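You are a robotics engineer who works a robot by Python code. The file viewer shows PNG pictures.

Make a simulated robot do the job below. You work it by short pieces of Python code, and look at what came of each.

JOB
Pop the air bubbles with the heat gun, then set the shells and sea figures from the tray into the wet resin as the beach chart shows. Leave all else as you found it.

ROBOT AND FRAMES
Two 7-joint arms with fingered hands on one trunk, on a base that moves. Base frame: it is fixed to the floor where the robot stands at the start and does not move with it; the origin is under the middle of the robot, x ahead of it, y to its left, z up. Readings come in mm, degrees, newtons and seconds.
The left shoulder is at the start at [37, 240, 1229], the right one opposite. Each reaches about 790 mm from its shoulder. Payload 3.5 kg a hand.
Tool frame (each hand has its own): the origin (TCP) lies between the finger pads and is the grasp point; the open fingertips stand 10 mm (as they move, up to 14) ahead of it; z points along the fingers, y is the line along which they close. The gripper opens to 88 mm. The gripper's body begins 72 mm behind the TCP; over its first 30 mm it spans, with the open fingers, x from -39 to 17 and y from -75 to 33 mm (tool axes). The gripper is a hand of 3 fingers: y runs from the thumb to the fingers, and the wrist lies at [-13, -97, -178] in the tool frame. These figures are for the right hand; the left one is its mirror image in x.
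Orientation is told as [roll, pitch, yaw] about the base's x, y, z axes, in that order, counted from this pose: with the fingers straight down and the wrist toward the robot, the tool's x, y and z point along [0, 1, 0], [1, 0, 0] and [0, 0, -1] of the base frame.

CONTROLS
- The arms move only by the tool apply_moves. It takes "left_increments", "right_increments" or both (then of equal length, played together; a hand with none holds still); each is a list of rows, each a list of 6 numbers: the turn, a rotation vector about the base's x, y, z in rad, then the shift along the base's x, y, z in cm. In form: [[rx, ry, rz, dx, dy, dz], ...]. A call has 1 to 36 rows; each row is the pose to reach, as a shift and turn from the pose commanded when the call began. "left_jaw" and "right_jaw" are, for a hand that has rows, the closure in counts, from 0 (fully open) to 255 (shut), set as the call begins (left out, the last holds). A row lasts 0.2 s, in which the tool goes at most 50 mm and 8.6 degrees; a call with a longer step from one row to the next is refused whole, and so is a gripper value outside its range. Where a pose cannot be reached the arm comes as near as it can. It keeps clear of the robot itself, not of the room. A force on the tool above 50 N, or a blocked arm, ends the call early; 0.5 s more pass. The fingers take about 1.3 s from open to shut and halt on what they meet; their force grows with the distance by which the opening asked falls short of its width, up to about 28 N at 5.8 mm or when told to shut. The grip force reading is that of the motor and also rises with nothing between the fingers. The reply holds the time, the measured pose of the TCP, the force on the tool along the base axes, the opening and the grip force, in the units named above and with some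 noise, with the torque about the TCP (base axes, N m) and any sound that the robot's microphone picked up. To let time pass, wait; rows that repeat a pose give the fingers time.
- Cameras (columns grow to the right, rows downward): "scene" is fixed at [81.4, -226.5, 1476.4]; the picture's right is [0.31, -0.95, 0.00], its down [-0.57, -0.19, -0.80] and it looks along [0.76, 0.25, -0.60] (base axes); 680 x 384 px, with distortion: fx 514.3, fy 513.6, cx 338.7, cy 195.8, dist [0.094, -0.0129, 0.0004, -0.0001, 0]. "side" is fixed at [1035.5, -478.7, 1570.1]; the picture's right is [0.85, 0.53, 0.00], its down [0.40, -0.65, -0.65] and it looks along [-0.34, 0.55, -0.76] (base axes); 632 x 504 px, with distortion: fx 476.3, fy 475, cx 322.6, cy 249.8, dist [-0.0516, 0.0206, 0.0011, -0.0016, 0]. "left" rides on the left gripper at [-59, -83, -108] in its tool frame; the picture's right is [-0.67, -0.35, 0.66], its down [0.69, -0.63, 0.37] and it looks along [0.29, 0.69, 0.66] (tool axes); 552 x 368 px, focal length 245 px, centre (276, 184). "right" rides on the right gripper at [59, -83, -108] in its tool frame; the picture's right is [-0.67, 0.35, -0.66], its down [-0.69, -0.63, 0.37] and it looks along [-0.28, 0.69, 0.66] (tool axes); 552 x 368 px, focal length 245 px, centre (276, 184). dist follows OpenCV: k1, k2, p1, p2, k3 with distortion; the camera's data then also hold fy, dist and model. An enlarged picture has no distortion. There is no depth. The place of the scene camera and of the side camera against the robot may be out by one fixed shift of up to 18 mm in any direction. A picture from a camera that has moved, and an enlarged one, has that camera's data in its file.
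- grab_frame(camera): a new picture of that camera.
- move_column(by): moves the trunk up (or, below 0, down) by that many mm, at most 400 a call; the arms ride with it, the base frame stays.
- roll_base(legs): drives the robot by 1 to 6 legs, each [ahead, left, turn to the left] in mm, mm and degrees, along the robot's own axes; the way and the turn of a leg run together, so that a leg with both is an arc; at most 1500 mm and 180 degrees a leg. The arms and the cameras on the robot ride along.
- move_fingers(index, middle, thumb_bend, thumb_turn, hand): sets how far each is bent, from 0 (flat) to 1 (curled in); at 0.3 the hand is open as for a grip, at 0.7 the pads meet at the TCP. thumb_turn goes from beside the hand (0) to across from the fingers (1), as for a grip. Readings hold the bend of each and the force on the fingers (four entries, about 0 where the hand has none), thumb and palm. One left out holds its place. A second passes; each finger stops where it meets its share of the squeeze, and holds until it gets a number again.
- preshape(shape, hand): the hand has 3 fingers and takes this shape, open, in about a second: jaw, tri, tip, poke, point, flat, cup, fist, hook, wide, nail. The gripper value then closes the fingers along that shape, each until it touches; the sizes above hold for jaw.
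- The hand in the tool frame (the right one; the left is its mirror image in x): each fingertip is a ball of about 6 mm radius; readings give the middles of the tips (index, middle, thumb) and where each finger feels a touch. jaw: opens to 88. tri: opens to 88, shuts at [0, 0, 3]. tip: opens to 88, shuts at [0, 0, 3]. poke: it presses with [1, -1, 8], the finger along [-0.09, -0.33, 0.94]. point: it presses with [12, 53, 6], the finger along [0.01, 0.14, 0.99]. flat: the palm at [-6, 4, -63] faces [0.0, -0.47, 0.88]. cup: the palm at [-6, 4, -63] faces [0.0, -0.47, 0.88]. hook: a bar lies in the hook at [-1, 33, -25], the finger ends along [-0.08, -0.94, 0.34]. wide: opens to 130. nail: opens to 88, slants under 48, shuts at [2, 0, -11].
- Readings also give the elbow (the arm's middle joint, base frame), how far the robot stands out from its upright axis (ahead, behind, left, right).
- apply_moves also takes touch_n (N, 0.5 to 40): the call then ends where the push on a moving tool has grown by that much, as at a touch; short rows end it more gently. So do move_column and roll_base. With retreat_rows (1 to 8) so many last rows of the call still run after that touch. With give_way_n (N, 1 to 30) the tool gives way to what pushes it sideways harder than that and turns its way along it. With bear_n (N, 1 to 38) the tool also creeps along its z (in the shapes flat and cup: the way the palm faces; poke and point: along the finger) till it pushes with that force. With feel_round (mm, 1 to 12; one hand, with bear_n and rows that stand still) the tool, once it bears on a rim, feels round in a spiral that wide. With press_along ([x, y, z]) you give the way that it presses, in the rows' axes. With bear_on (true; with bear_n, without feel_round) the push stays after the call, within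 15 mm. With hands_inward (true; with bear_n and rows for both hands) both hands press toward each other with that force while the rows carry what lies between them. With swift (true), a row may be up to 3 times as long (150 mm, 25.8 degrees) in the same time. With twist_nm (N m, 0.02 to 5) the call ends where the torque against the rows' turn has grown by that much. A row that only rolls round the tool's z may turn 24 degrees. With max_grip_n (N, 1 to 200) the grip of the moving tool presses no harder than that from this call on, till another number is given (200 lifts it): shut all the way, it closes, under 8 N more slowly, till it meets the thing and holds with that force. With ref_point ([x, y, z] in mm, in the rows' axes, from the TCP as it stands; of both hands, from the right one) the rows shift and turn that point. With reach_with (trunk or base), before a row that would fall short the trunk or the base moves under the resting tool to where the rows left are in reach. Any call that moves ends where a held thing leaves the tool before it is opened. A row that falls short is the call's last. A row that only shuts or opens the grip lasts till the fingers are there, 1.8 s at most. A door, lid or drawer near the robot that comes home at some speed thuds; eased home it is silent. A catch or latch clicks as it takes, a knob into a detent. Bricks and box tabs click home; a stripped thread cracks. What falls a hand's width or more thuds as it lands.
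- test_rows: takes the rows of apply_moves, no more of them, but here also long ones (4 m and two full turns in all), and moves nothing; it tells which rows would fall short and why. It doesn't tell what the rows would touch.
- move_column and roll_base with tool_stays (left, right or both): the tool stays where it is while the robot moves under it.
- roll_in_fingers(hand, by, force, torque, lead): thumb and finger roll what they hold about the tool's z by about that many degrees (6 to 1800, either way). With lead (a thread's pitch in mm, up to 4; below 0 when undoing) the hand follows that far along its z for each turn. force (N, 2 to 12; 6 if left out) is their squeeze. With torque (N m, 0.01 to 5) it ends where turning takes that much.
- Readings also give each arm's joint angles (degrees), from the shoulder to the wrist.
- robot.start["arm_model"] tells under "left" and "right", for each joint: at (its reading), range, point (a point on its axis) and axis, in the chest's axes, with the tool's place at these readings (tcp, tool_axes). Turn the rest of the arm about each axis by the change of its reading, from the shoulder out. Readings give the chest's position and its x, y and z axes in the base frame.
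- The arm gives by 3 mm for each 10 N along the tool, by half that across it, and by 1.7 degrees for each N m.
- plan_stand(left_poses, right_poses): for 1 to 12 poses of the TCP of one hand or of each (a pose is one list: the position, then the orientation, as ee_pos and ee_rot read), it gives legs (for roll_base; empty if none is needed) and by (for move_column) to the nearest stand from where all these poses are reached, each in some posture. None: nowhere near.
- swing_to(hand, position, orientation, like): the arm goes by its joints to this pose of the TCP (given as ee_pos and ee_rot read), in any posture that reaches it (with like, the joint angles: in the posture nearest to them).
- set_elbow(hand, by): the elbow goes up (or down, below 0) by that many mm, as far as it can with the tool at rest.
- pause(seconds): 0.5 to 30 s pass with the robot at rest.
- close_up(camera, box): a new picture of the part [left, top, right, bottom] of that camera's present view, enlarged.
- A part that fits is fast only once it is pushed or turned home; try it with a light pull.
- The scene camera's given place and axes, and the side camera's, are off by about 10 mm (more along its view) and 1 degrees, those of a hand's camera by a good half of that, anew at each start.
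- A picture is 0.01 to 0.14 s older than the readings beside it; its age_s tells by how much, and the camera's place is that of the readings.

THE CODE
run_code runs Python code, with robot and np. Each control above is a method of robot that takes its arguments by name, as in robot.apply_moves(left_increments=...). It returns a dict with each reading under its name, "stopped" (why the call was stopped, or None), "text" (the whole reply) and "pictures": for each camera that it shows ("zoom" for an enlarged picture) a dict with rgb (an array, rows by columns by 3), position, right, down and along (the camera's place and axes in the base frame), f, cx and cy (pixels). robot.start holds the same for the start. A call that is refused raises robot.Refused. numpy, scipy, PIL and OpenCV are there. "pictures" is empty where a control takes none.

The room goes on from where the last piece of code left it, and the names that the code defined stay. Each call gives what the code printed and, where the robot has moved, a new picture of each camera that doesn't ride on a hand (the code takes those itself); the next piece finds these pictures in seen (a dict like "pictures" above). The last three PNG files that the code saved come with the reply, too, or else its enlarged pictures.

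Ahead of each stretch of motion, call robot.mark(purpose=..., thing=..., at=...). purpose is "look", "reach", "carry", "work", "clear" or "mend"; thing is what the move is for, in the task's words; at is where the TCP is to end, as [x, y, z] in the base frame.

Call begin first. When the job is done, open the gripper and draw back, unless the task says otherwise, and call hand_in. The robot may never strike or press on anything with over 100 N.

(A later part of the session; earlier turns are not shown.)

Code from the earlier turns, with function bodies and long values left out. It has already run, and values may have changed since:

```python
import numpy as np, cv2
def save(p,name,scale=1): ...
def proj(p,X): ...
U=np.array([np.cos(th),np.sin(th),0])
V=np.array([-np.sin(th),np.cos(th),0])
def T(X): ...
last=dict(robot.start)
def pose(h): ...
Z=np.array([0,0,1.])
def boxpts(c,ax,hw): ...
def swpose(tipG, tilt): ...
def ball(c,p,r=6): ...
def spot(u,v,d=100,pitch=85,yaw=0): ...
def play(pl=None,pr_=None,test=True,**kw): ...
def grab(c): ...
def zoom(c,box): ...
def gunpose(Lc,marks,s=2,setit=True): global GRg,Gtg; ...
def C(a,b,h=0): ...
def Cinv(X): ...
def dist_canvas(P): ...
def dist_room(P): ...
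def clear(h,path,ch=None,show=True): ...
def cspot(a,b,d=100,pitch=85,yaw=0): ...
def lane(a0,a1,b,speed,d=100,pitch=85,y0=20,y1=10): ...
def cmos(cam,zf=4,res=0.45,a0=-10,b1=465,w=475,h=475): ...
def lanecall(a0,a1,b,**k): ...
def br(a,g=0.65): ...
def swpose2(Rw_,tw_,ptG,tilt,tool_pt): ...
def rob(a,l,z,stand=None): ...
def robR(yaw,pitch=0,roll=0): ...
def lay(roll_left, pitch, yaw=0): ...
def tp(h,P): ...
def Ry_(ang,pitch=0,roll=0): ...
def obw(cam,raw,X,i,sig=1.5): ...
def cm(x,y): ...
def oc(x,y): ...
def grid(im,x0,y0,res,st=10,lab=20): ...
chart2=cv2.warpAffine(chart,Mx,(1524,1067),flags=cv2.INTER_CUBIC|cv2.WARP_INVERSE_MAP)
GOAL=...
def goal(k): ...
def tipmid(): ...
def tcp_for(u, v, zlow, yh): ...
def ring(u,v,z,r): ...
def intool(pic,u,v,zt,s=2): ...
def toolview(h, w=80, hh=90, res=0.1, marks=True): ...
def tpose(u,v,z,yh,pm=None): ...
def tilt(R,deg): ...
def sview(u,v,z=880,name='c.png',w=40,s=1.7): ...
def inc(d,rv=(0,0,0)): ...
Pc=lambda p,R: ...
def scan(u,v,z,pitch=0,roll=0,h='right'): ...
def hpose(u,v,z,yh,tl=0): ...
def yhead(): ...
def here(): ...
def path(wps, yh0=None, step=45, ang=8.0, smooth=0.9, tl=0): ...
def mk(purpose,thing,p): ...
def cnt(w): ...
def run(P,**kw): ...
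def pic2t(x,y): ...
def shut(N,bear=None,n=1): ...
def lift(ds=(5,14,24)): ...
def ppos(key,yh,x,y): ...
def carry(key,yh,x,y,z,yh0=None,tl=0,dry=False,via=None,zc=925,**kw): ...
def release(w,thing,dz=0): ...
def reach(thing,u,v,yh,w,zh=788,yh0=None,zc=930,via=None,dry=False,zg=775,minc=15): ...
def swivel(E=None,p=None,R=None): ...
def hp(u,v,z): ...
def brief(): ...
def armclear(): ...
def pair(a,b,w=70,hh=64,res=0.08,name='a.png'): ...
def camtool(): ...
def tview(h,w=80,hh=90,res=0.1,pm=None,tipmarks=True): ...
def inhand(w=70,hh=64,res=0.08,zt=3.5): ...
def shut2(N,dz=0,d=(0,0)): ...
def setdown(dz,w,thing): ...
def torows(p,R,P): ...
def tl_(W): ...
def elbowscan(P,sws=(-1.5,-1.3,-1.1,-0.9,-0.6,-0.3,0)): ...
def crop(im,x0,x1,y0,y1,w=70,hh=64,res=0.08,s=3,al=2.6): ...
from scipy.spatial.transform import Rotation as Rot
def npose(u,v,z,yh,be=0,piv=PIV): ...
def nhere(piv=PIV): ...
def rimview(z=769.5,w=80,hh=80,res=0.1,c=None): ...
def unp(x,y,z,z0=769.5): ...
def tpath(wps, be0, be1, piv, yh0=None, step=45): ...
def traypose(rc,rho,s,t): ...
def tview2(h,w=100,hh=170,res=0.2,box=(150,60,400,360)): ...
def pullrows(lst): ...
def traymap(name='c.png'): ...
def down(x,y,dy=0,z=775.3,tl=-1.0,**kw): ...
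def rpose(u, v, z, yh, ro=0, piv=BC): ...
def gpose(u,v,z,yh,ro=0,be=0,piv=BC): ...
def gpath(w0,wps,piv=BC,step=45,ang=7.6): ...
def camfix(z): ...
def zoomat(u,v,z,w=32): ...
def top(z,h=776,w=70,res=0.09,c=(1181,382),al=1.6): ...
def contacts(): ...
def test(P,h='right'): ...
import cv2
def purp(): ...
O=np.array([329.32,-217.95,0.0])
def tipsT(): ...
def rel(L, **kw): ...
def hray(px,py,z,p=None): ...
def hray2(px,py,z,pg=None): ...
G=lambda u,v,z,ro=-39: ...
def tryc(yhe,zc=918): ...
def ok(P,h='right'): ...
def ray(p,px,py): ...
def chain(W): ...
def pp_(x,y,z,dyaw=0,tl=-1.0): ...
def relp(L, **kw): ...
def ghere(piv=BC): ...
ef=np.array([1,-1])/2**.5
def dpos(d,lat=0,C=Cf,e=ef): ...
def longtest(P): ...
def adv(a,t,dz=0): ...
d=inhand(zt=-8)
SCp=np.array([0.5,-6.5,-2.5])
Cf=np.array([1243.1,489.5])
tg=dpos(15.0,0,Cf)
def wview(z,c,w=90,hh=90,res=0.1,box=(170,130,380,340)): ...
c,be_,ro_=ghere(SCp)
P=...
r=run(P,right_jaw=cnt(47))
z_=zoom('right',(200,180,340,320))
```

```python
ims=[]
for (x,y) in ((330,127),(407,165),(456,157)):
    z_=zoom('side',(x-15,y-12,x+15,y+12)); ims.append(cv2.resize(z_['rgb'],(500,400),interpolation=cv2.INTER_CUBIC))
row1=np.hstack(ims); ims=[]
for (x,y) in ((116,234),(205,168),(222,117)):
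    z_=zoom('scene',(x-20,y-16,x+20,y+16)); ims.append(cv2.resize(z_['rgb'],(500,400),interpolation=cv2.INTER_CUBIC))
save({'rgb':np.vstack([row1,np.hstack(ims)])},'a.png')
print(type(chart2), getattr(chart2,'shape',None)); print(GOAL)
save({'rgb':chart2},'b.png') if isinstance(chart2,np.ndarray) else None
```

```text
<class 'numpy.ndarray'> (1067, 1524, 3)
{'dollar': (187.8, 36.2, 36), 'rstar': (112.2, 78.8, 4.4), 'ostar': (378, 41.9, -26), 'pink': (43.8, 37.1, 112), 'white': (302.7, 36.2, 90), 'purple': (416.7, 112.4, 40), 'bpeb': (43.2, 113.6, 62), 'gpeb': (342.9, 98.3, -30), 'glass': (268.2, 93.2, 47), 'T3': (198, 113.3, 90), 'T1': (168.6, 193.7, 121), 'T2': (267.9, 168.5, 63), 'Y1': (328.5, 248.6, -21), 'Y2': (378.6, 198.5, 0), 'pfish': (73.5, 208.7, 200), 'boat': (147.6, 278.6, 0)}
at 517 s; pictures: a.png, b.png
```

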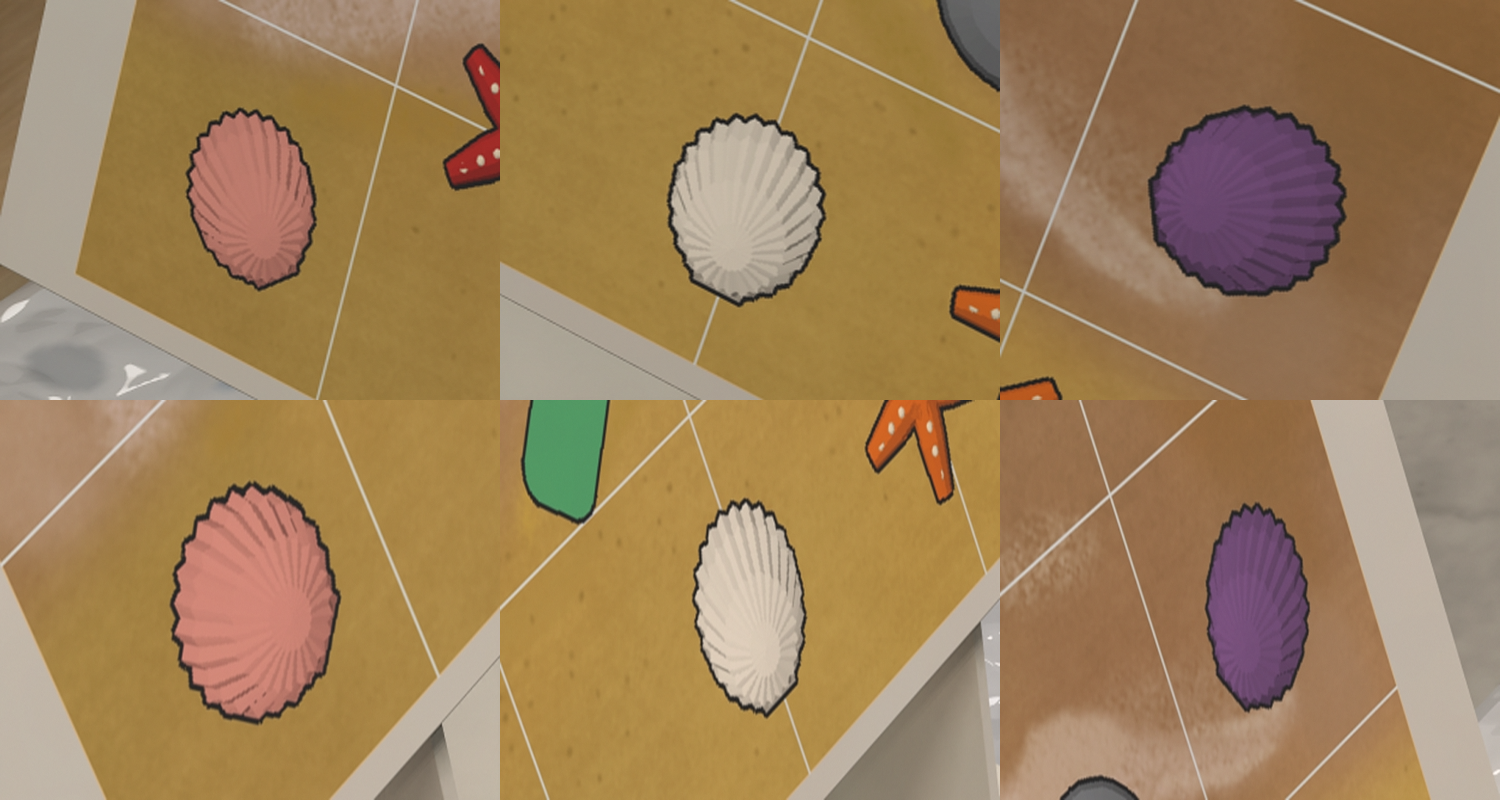

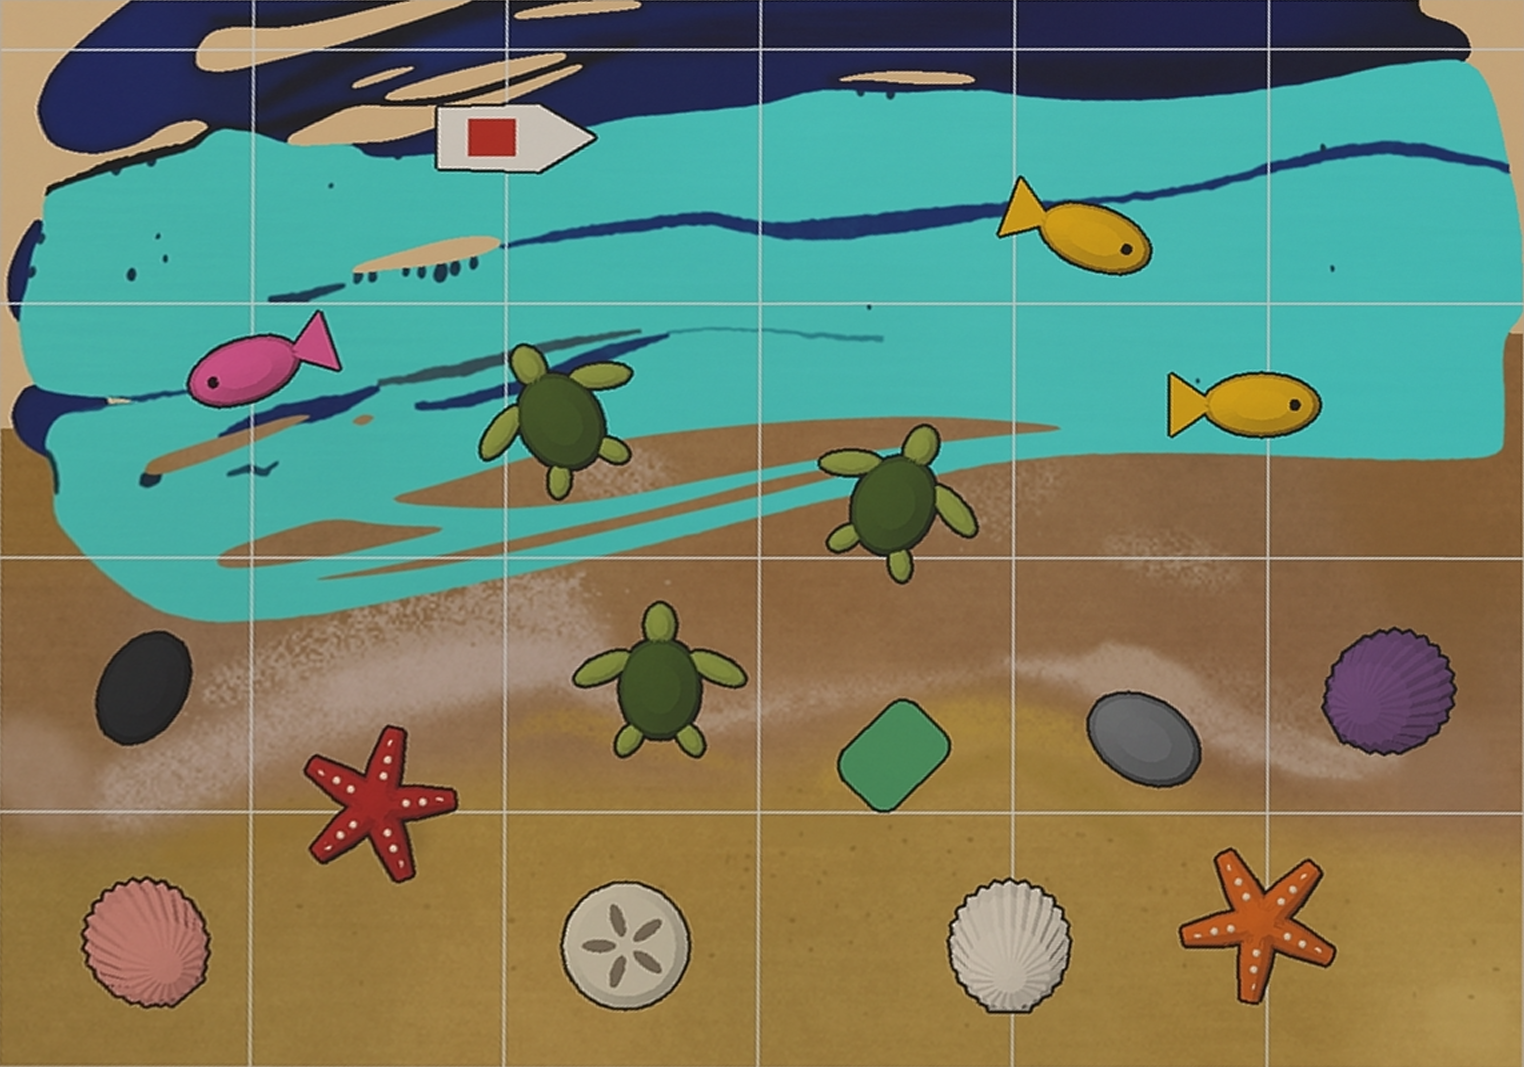

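```python
print([j['range'] for j in robot.start['arm_model']['right']['joints']] if 'joints' in robot.start['arm_model']['right'] else robot.start['arm_model']['right'])
print(last['right_joint angles'])
def sweep(goalxy,ys,z=880,mid=(1150,350,915)):
    for ye in ys:
        W=[(1250,471,790,100),(1240,440,900,min(ye,125) if ye>100 else 90),(mid[0],mid[1],mid[2],(100+ye)/2+10),(goalxy[0]+20,goalxy[1]+10,905,ye-8*np.sign(ye-100)),(goalxy[0],goalxy[1],z,ye)]
        p,R=pose('right'); rw=[]
        for w in W:
            q,Rq=hpose(*w); rw.append(list(Rot.from_matrix(Rq@R.T).as_rotvec())+list((q-p)/10))
        t=robot.test_rows(right_increments=rw)['text']
        print(ye,t.split('\n')[0][:230])
sweep((968,197),(200,220,235,248,265))
```

```text
{'at': [31.56, 70.52, -35.88, 117.65, 65.49, -77.6, 74.86], 'range': [[-66.0, 170.0], [-23.0, 147.0], [-147.0, 147.0], [2.0, 144.0], [-164.0, 164.0], [-164.0, 164.0], [-172.0, 172.0]], 'point': [[37.4, -171.5, 1.3], [47.8, -238.0, 4.2], [76.1, -320.8, -18.1], [169.2, -504.3, -72.5], [252.3, -456.6, -75.9], [385.4, -315.1, -67.3], [421.3, -315.3, -108.9]], 'axis': [[-0.0007, -0.955, 0.2967], [-0.851, -0.1553, -0.5016], [0.313, -0.917, -0.2473], [0.1573, -0.2067, 0.9657], [0.6845, 0.7277, 0.0443], [0.9597, -0.2256, 0.1674], [0.6527, -0.0028, -0.7576]], 'slides': [False, False, False, False, False, False, False], 'tcp': [493.7, -303.1, -238.4], 'tool_axes': [[0.0, 1.0, -0.0036], [0.9979, 0.0002, 0.0653], [0.0653, -0.0036, -0.9979]]}
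[5.8, 56.2, 4.1, 42.4, 106.9, -46.0, -41.1]
200 every row is in reach
220 every row is in reach
235 every row is in reach
248 every row is in reach
265 every row is in reach
at 517 s; pictures: scene, side
```

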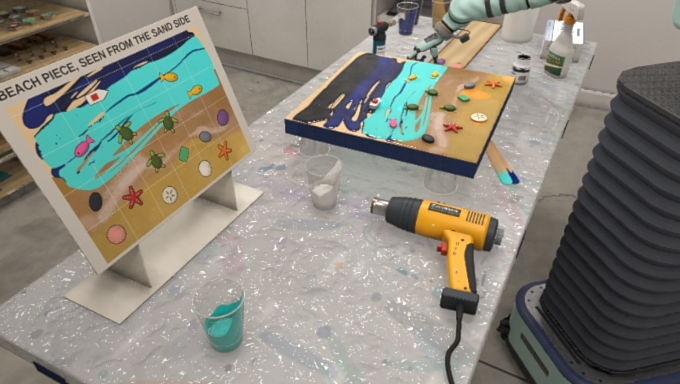

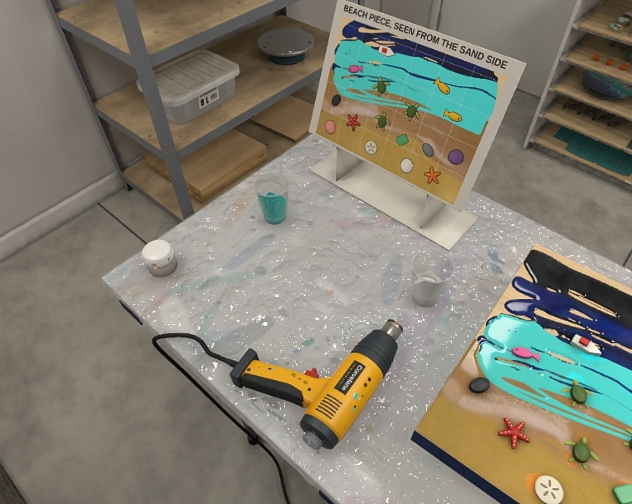

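```python
NP=np.array([0.8,-1.0,-4.0])   # middle between the nail tips
c,be_,ro_=ghere(NP); print(c,be_)
mk('reach','white shell',(1249.7,473,779))
P=gpath((c[0],c[1],c[2],yhead(),0,be_),[(1249.7,472.5,783,97,0,-6.8)],piv=NP)
clear('right',P+[gpose(1249.7,472.5,768,97,0,-6.8,NP)])
r=run(P,right_jaw=cnt(39),max_grip_n=10)
print(r['stopped'],tipsT(),ghere(NP))
save(wview(769.5,(1252,474)),'b.png')
z_=zoom('right',(200,180,340,320)); save(z_,'a.png',2)
```

```text
[1249.5  479.9  784.5] -3.0000000000000004
right {'wrist': (117, 'table', 5), 'flange': (72, 'table', 5), 'cam': (77, 'canvas', 5), 'knuckles': (44, 'table', 5), 'forearm(low elbow)': (71, 'canvas', 5), 'elbow(low)': (69, 'sprayh1', 4)}
t 518.5 stopped None
at [1247.   469.1  778.9] 97.2 {'wrist_force': [0.8, 0.5, -0.4], 'width': 39.5, 'grasp_force': 0.1, 'finger forces': [0.0, 0.0, 0.0, 0.0, 0.0, 0.0], 'fingertips': [[1.4, 25.1, -10.5], [-6.8, -3.1, -38.8], [-0.4, -27.6, -11.6]], 'touch': [[5.3, 11.8, -4.9], None, [5.2, -14.1, -7.3]]}
  elbow (-76, array([1334.,  100., 1055.]), 529)
None [array([1244.3,  495.1,  792.5]), array([1256.4,  465.1,  817.4]), array([1252.7,  443.2,  787.6])] (array([1248.1,  470.2,  783.1]), np.float64(-6.6), np.float64(7.951386703658792e-16))
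camera [1202.9  372.8  868.3]
at 518 s; pictures: scene, side, b.png, a.png
```

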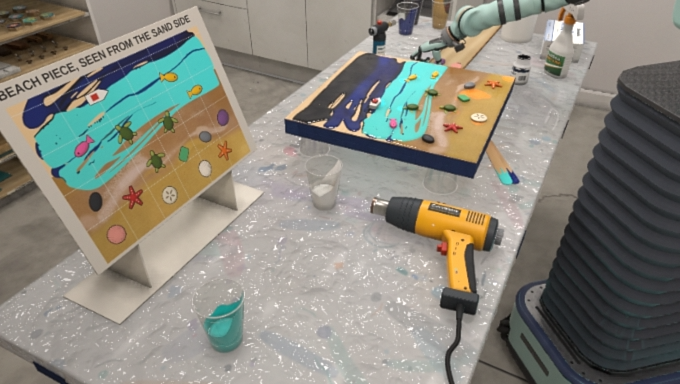

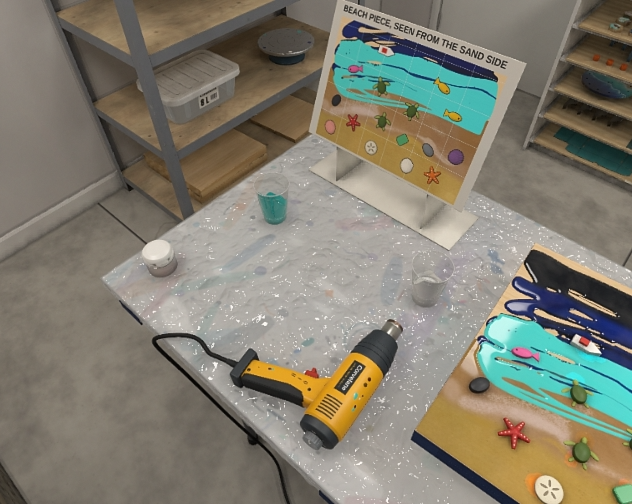

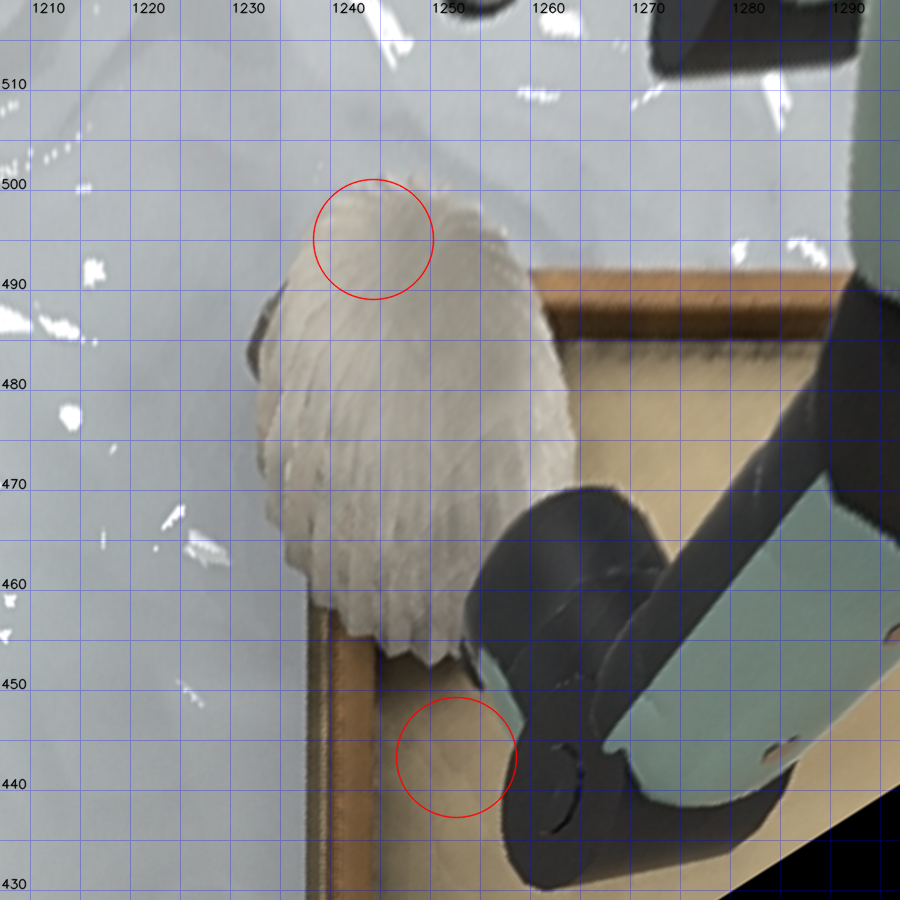

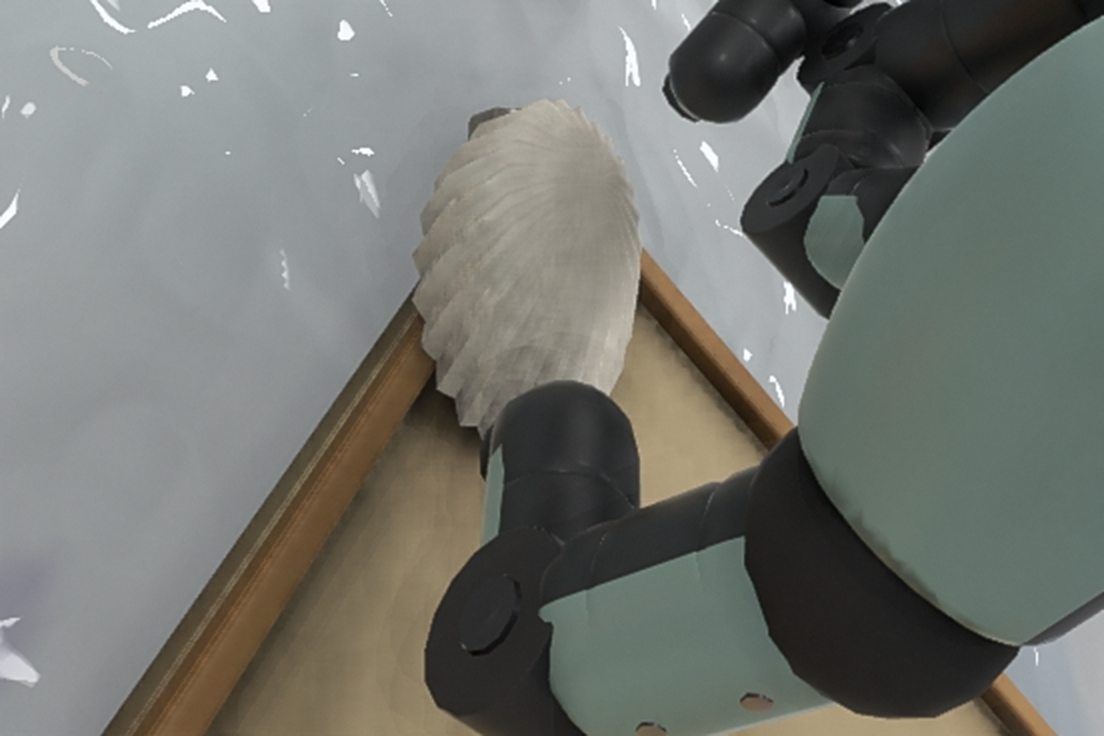

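```python
TH=np.array(last['right_fingertips'][2])
c,be_,ro_=ghere(TH); print(c,be_)
mk('reach','white shell',(1247,473,763))
P=[gpose(1253.0,445.3,783,100,0,-5.5,TH),gpose(1253.0,446.6,777,102.2,0,-4.6,TH),gpose(1253.0,447,773.2,102.2,0,-4.6,TH)]
r=run(P)
print(r['stopped'],tipsT()); contacts()
save(wview(769,(1252,474)),'b.png')
z_=zoom('right',(215,205,311,301)); save(z_,'a.png',2)
```

```text
[1252.7  443.2  787.6] -6.6
t 519.4 stopped None
at [1245.7  471.9  762.7] 102.3 {'wrist_force': [0.3, 0.7, 0.0], 'width': 39.5, 'grasp_force': 0.1, 'finger forces': [0.0, 0.0, 0.0, 0.0, 0.0, 0.1], 'fingertips': [[1.4, 25.1, -10.5], [-6.8, -3.1, -38.8], [-0.4, -27.6, -11.6]], 'touch': [[5.3, 11.8, -4.9], None, [5.2, -14.1, -7.3]]}
  elbow (-83, array([1327.,  117., 1066.]), 547)
None [array([1240.7,  498. ,  775.4]), array([1255.2,  470. ,  801.3]), array([1253.6,  447. ,  772.2])]
0 [  3.9 -13.3   5.6] world -1.1 -13.3 -6.7
2 [ 5.6 13.5  4.3] world -8.4 12.3 -3.2
camera [1209.4  374.4  855.8]
at 519 s; pictures: scene, side, b.png, a.png
```

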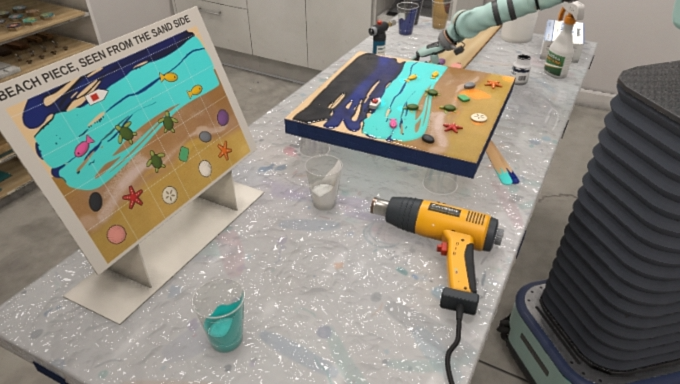

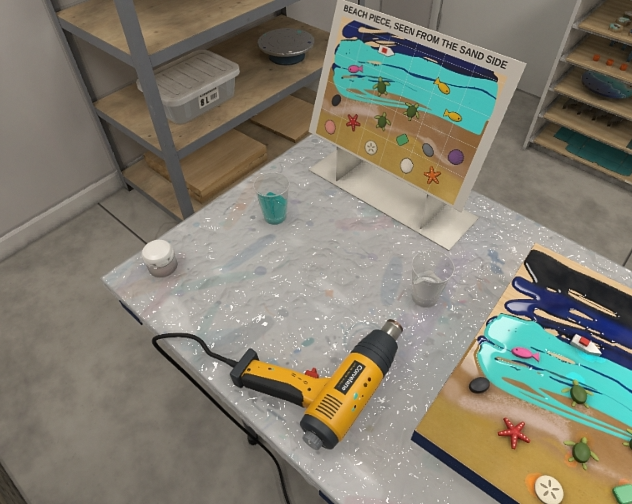

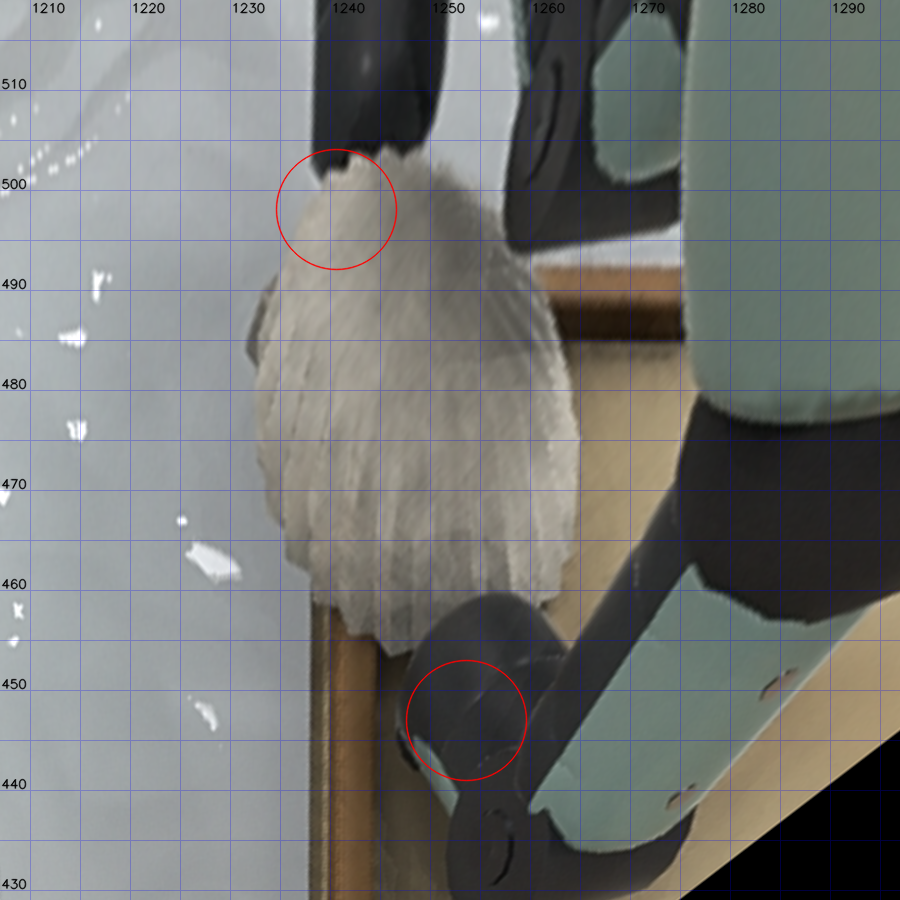

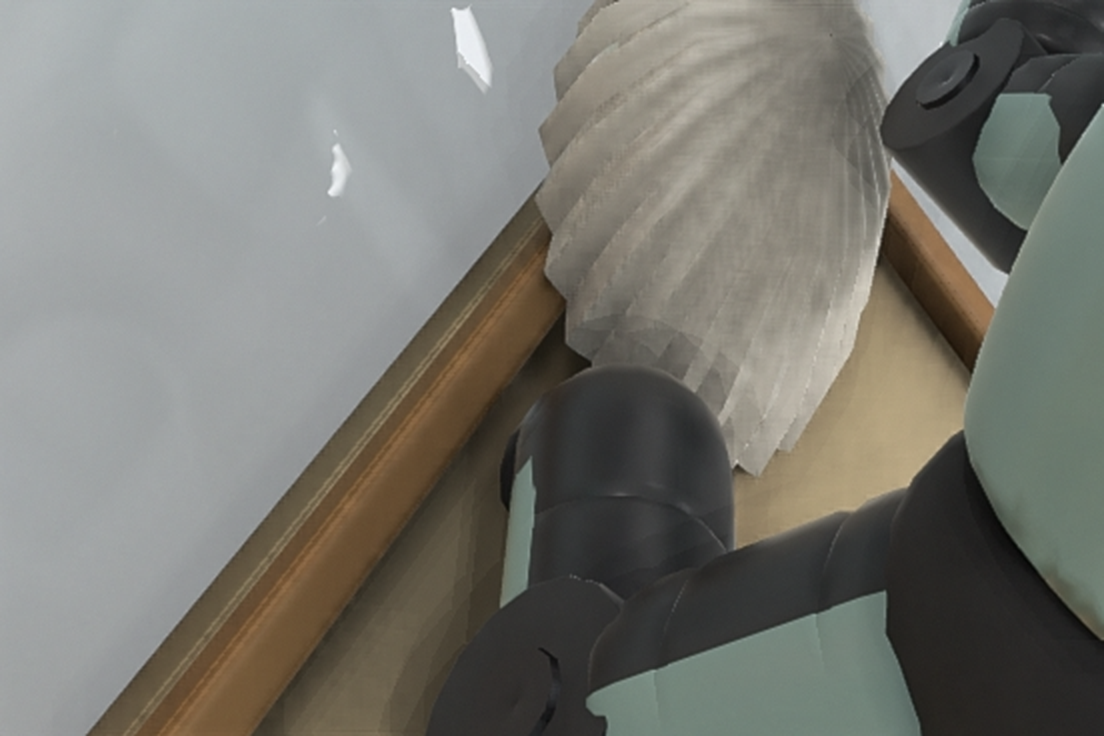

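```python
r=rel([(0,0.2,-1.9)])
print(r['stopped'],tipsT(),last['right_touch']); contacts()
```

```text
at [1244.7  472.2  762.1] 102.1 {'wrist_force': [-0.9, 0.3, 2.5], 'width': 39.5, 'grasp_force': 0.0, 'finger forces': [0.0, 0.0, 0.1, 0.0, 2.6, 0.1], 'fingertips': [[1.4, 25.1, -10.5], [-6.8, -3.1, -38.8], [0.0, -26.5, -11.3]], 'touch': [None, None, [-1.1, -25.1, -4.3]]}
  elbow (-82, array([1324.,  117., 1065.]), 548)
None [array([1239.7,  498.3,  774.8]), array([1254.1,  470.3,  800.7]), array([1251.9,  448.2,  771.4])] [None, None, [-1.1, -25.1, -4.3]]
2 [-1.1  1.4  7. ] world 0.7 2.1 -6.9
at 520 s; pictures: scene, side
```

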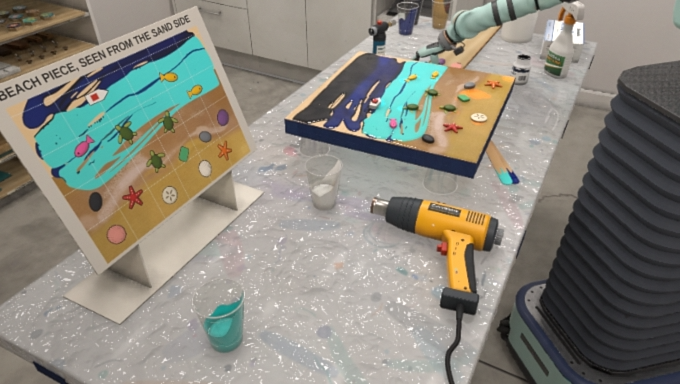

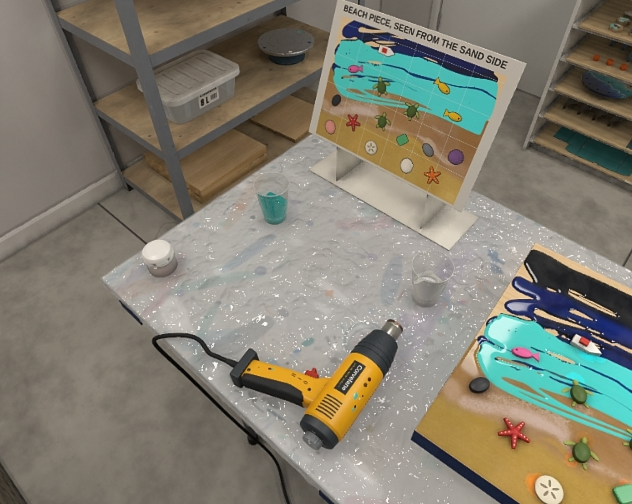

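```python
a=inhand(zt=-8)
r=shut(4,n=1)
print(r['stopped'],tipsT()); contacts()
b=inhand(zt=-8); pair(a,b)
z_=zoom('right',(215,205,311,301)); save(z_,'b.png',2)
```

```text
t 521.0 stopped None
at [1244.9  472.4  761.7] 102.1 {'wrist_force': [1.3, 0.2, 2.7], 'width': 33.3, 'grasp_force': 3.7, 'finger forces': [3.6, 0.0, 0.0, 0.1, 3.7, 0.0], 'fingertips': [[0.9, 22.3, -11.2], [-6.9, -3.5, -43.1], [1.0, -24.2, -12.5]], 'touch': [[2.5, 18.4, -7.7], None, [0.7, -21.2, -7.5]]}
  elbow (-82, array([1324.,  117., 1065.]), 548)
None [array([1241. ,  495.8,  774.9]), array([1254.6,  469.8,  804.6]), array([1250.7,  450.4,  772.4])]
0 [ 1.6 -3.9  3.5] world -0.8 -3.9 -3.8
2 [-0.3  3.   5. ] world -0.4 3.4 -4.7
at 521 s; pictures: scene, side, a.png, b.png
```

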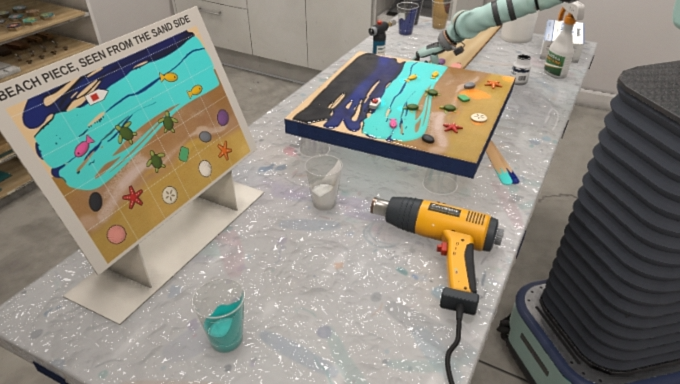

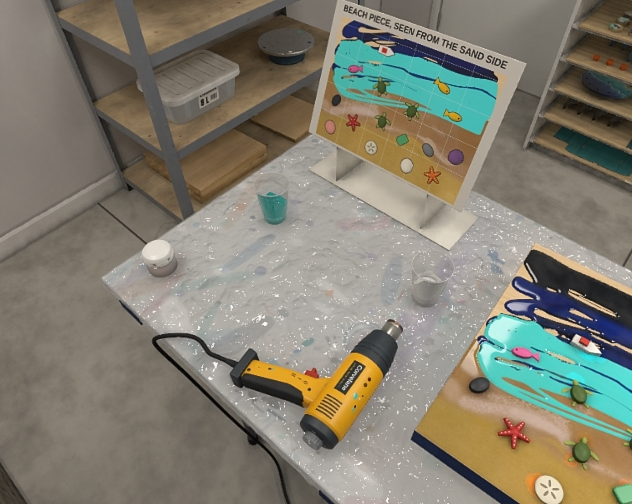

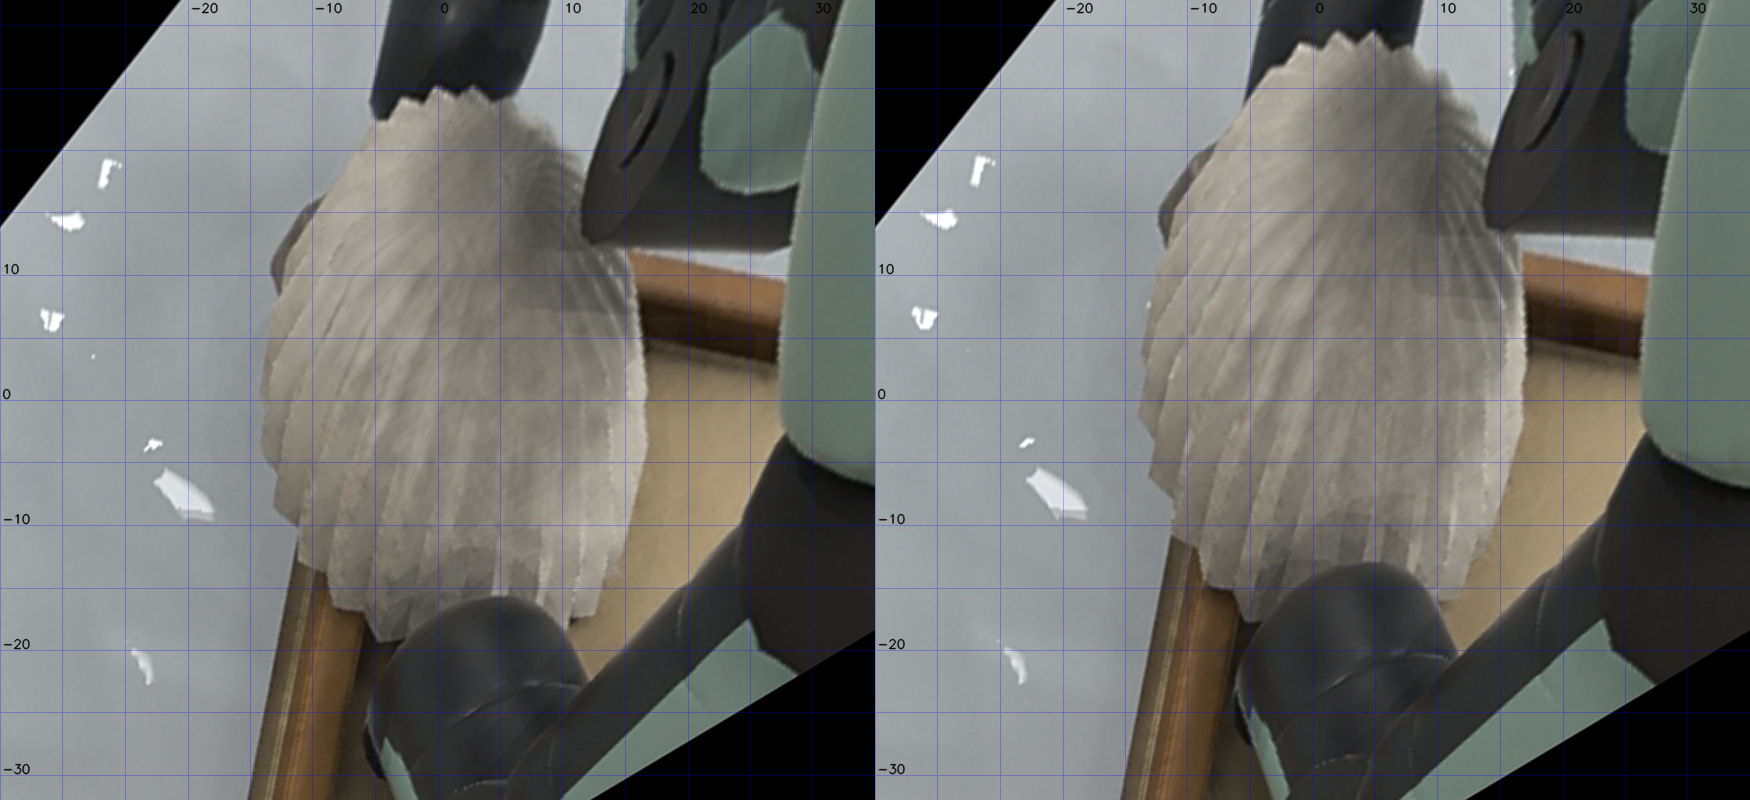

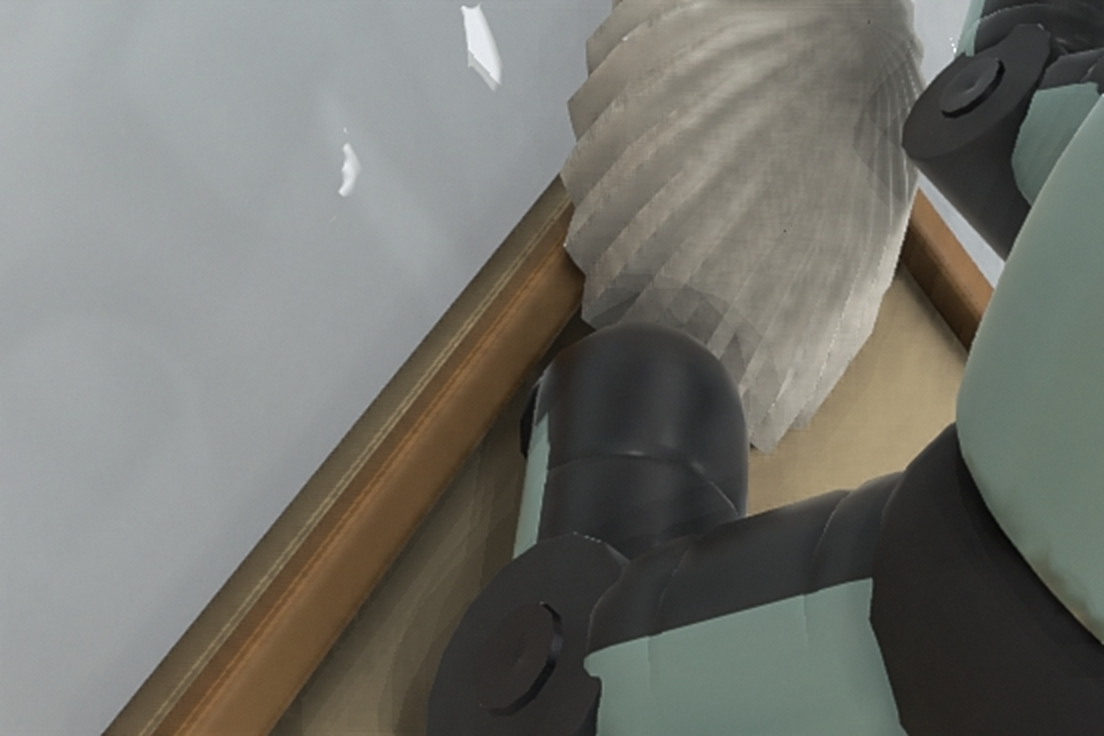

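```python
mk('carry','white shell',(968,197,872))
r=rel([(0,0,3),(0,0,9)])
print(r['stopped'],tipsT()); contacts()
c_=inhand(zt=-8); pair(b,c_)
z_=zoom('right',(215,205,311,301)); save(z_,'b.png',2)
```

```text
at [1245.3  471.8  770.3] 102.3 {'wrist_force': [-0.3, 0.6, 0.9], 'width': 24.8, 'grasp_force': 0.1, 'finger forces': [0.4, 0.4, 0.0, 0.1, 0.5, 0.1], 'fingertips': [[1.9, 16.5, -10.6], [-6.7, -3.4, -46.5], [1.1, -18.9, -11.9]], 'touch': [[0.0, 14.1, -16.0], [-5.3, 9.7, -22.1], [2.4, -15.5, -4.6]]}
  elbow (-83, array([1331.,  113., 1070.]), 543)
None [array([1241.6,  489.4,  782.4]), array([1254.9,  468.9,  816.6]), array([1249.9,  454.9,  780.8])]
0 [-1.9 -2.4 -5.4] world 2.5 -2.4 5.2
2 [1.3 3.4 7.3] world -2.1 3.6 -7.0
at 522 s; pictures: scene, side, a.png, b.png
```

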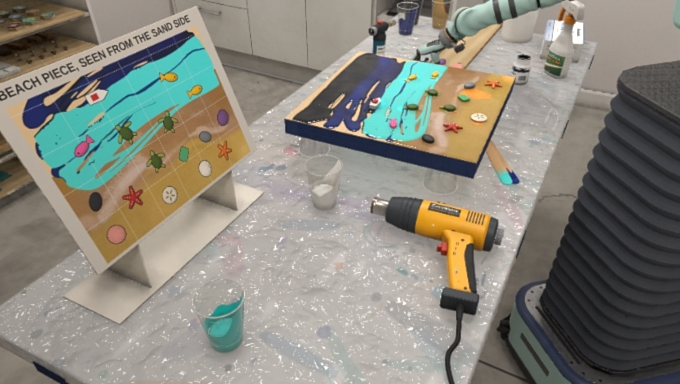

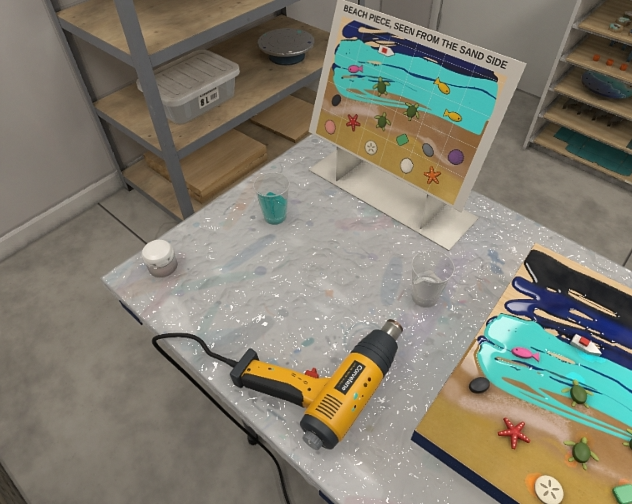

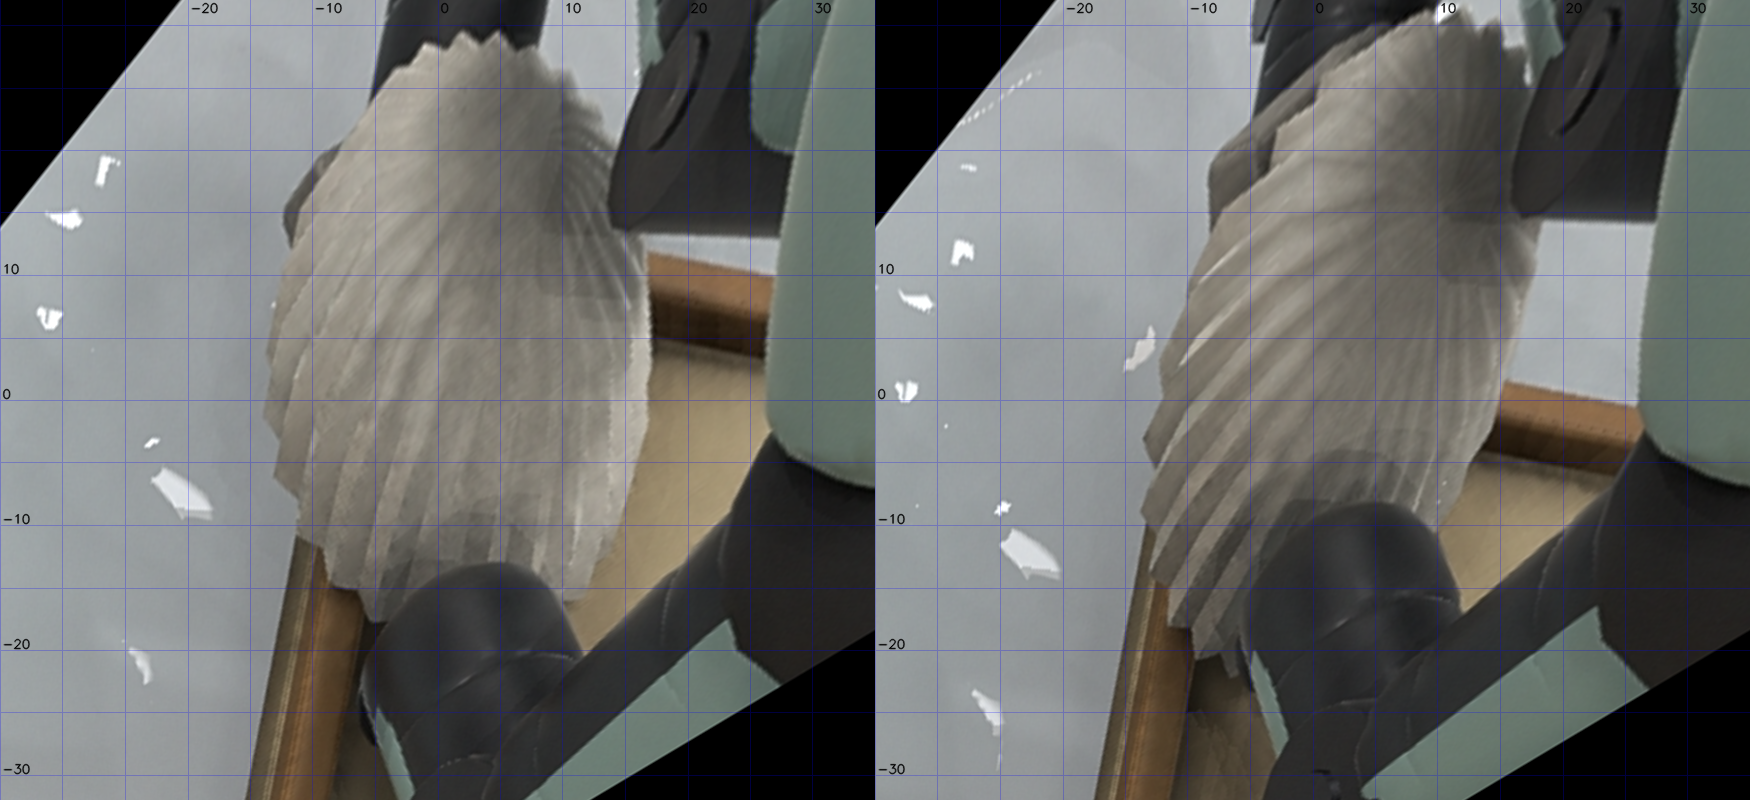

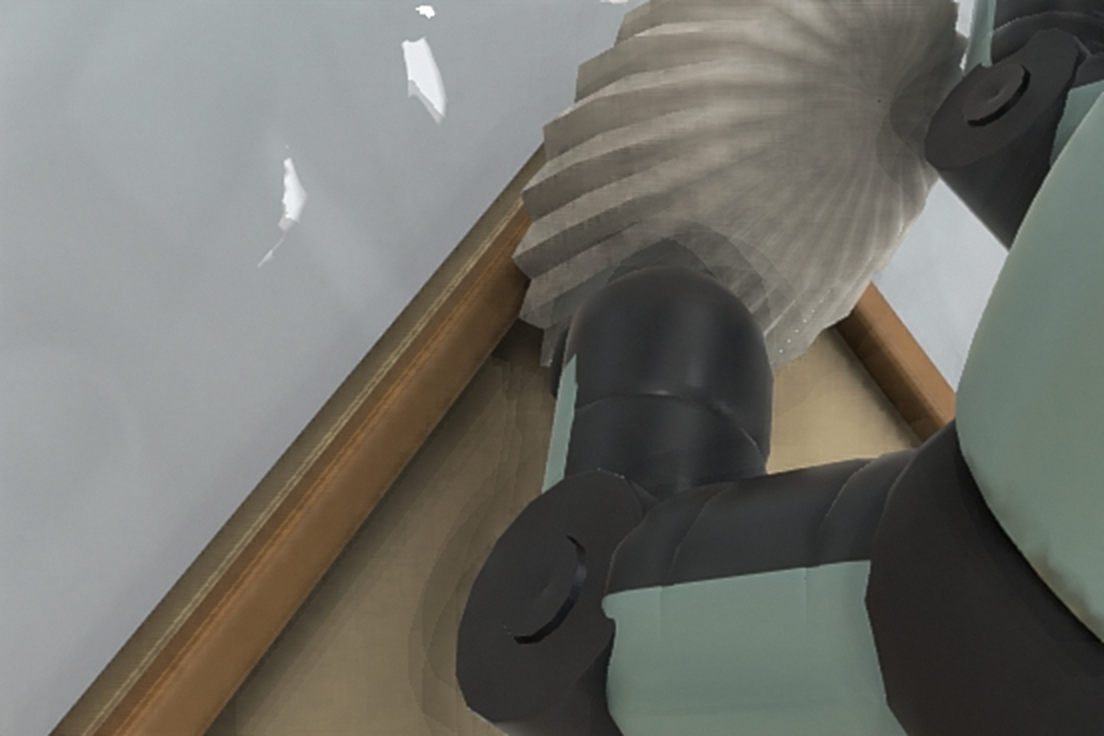

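```python
zz=zoom('right',(215,180,335,290)); save(zz,'b.png',3); print(zz['rgb'].shape)
z2=zoom('scene',(415,40,465,70)); save(z2,'a.png',1)
```

```text
(368, 552, 3)
at 522 s; pictures: b.png, a.png
```

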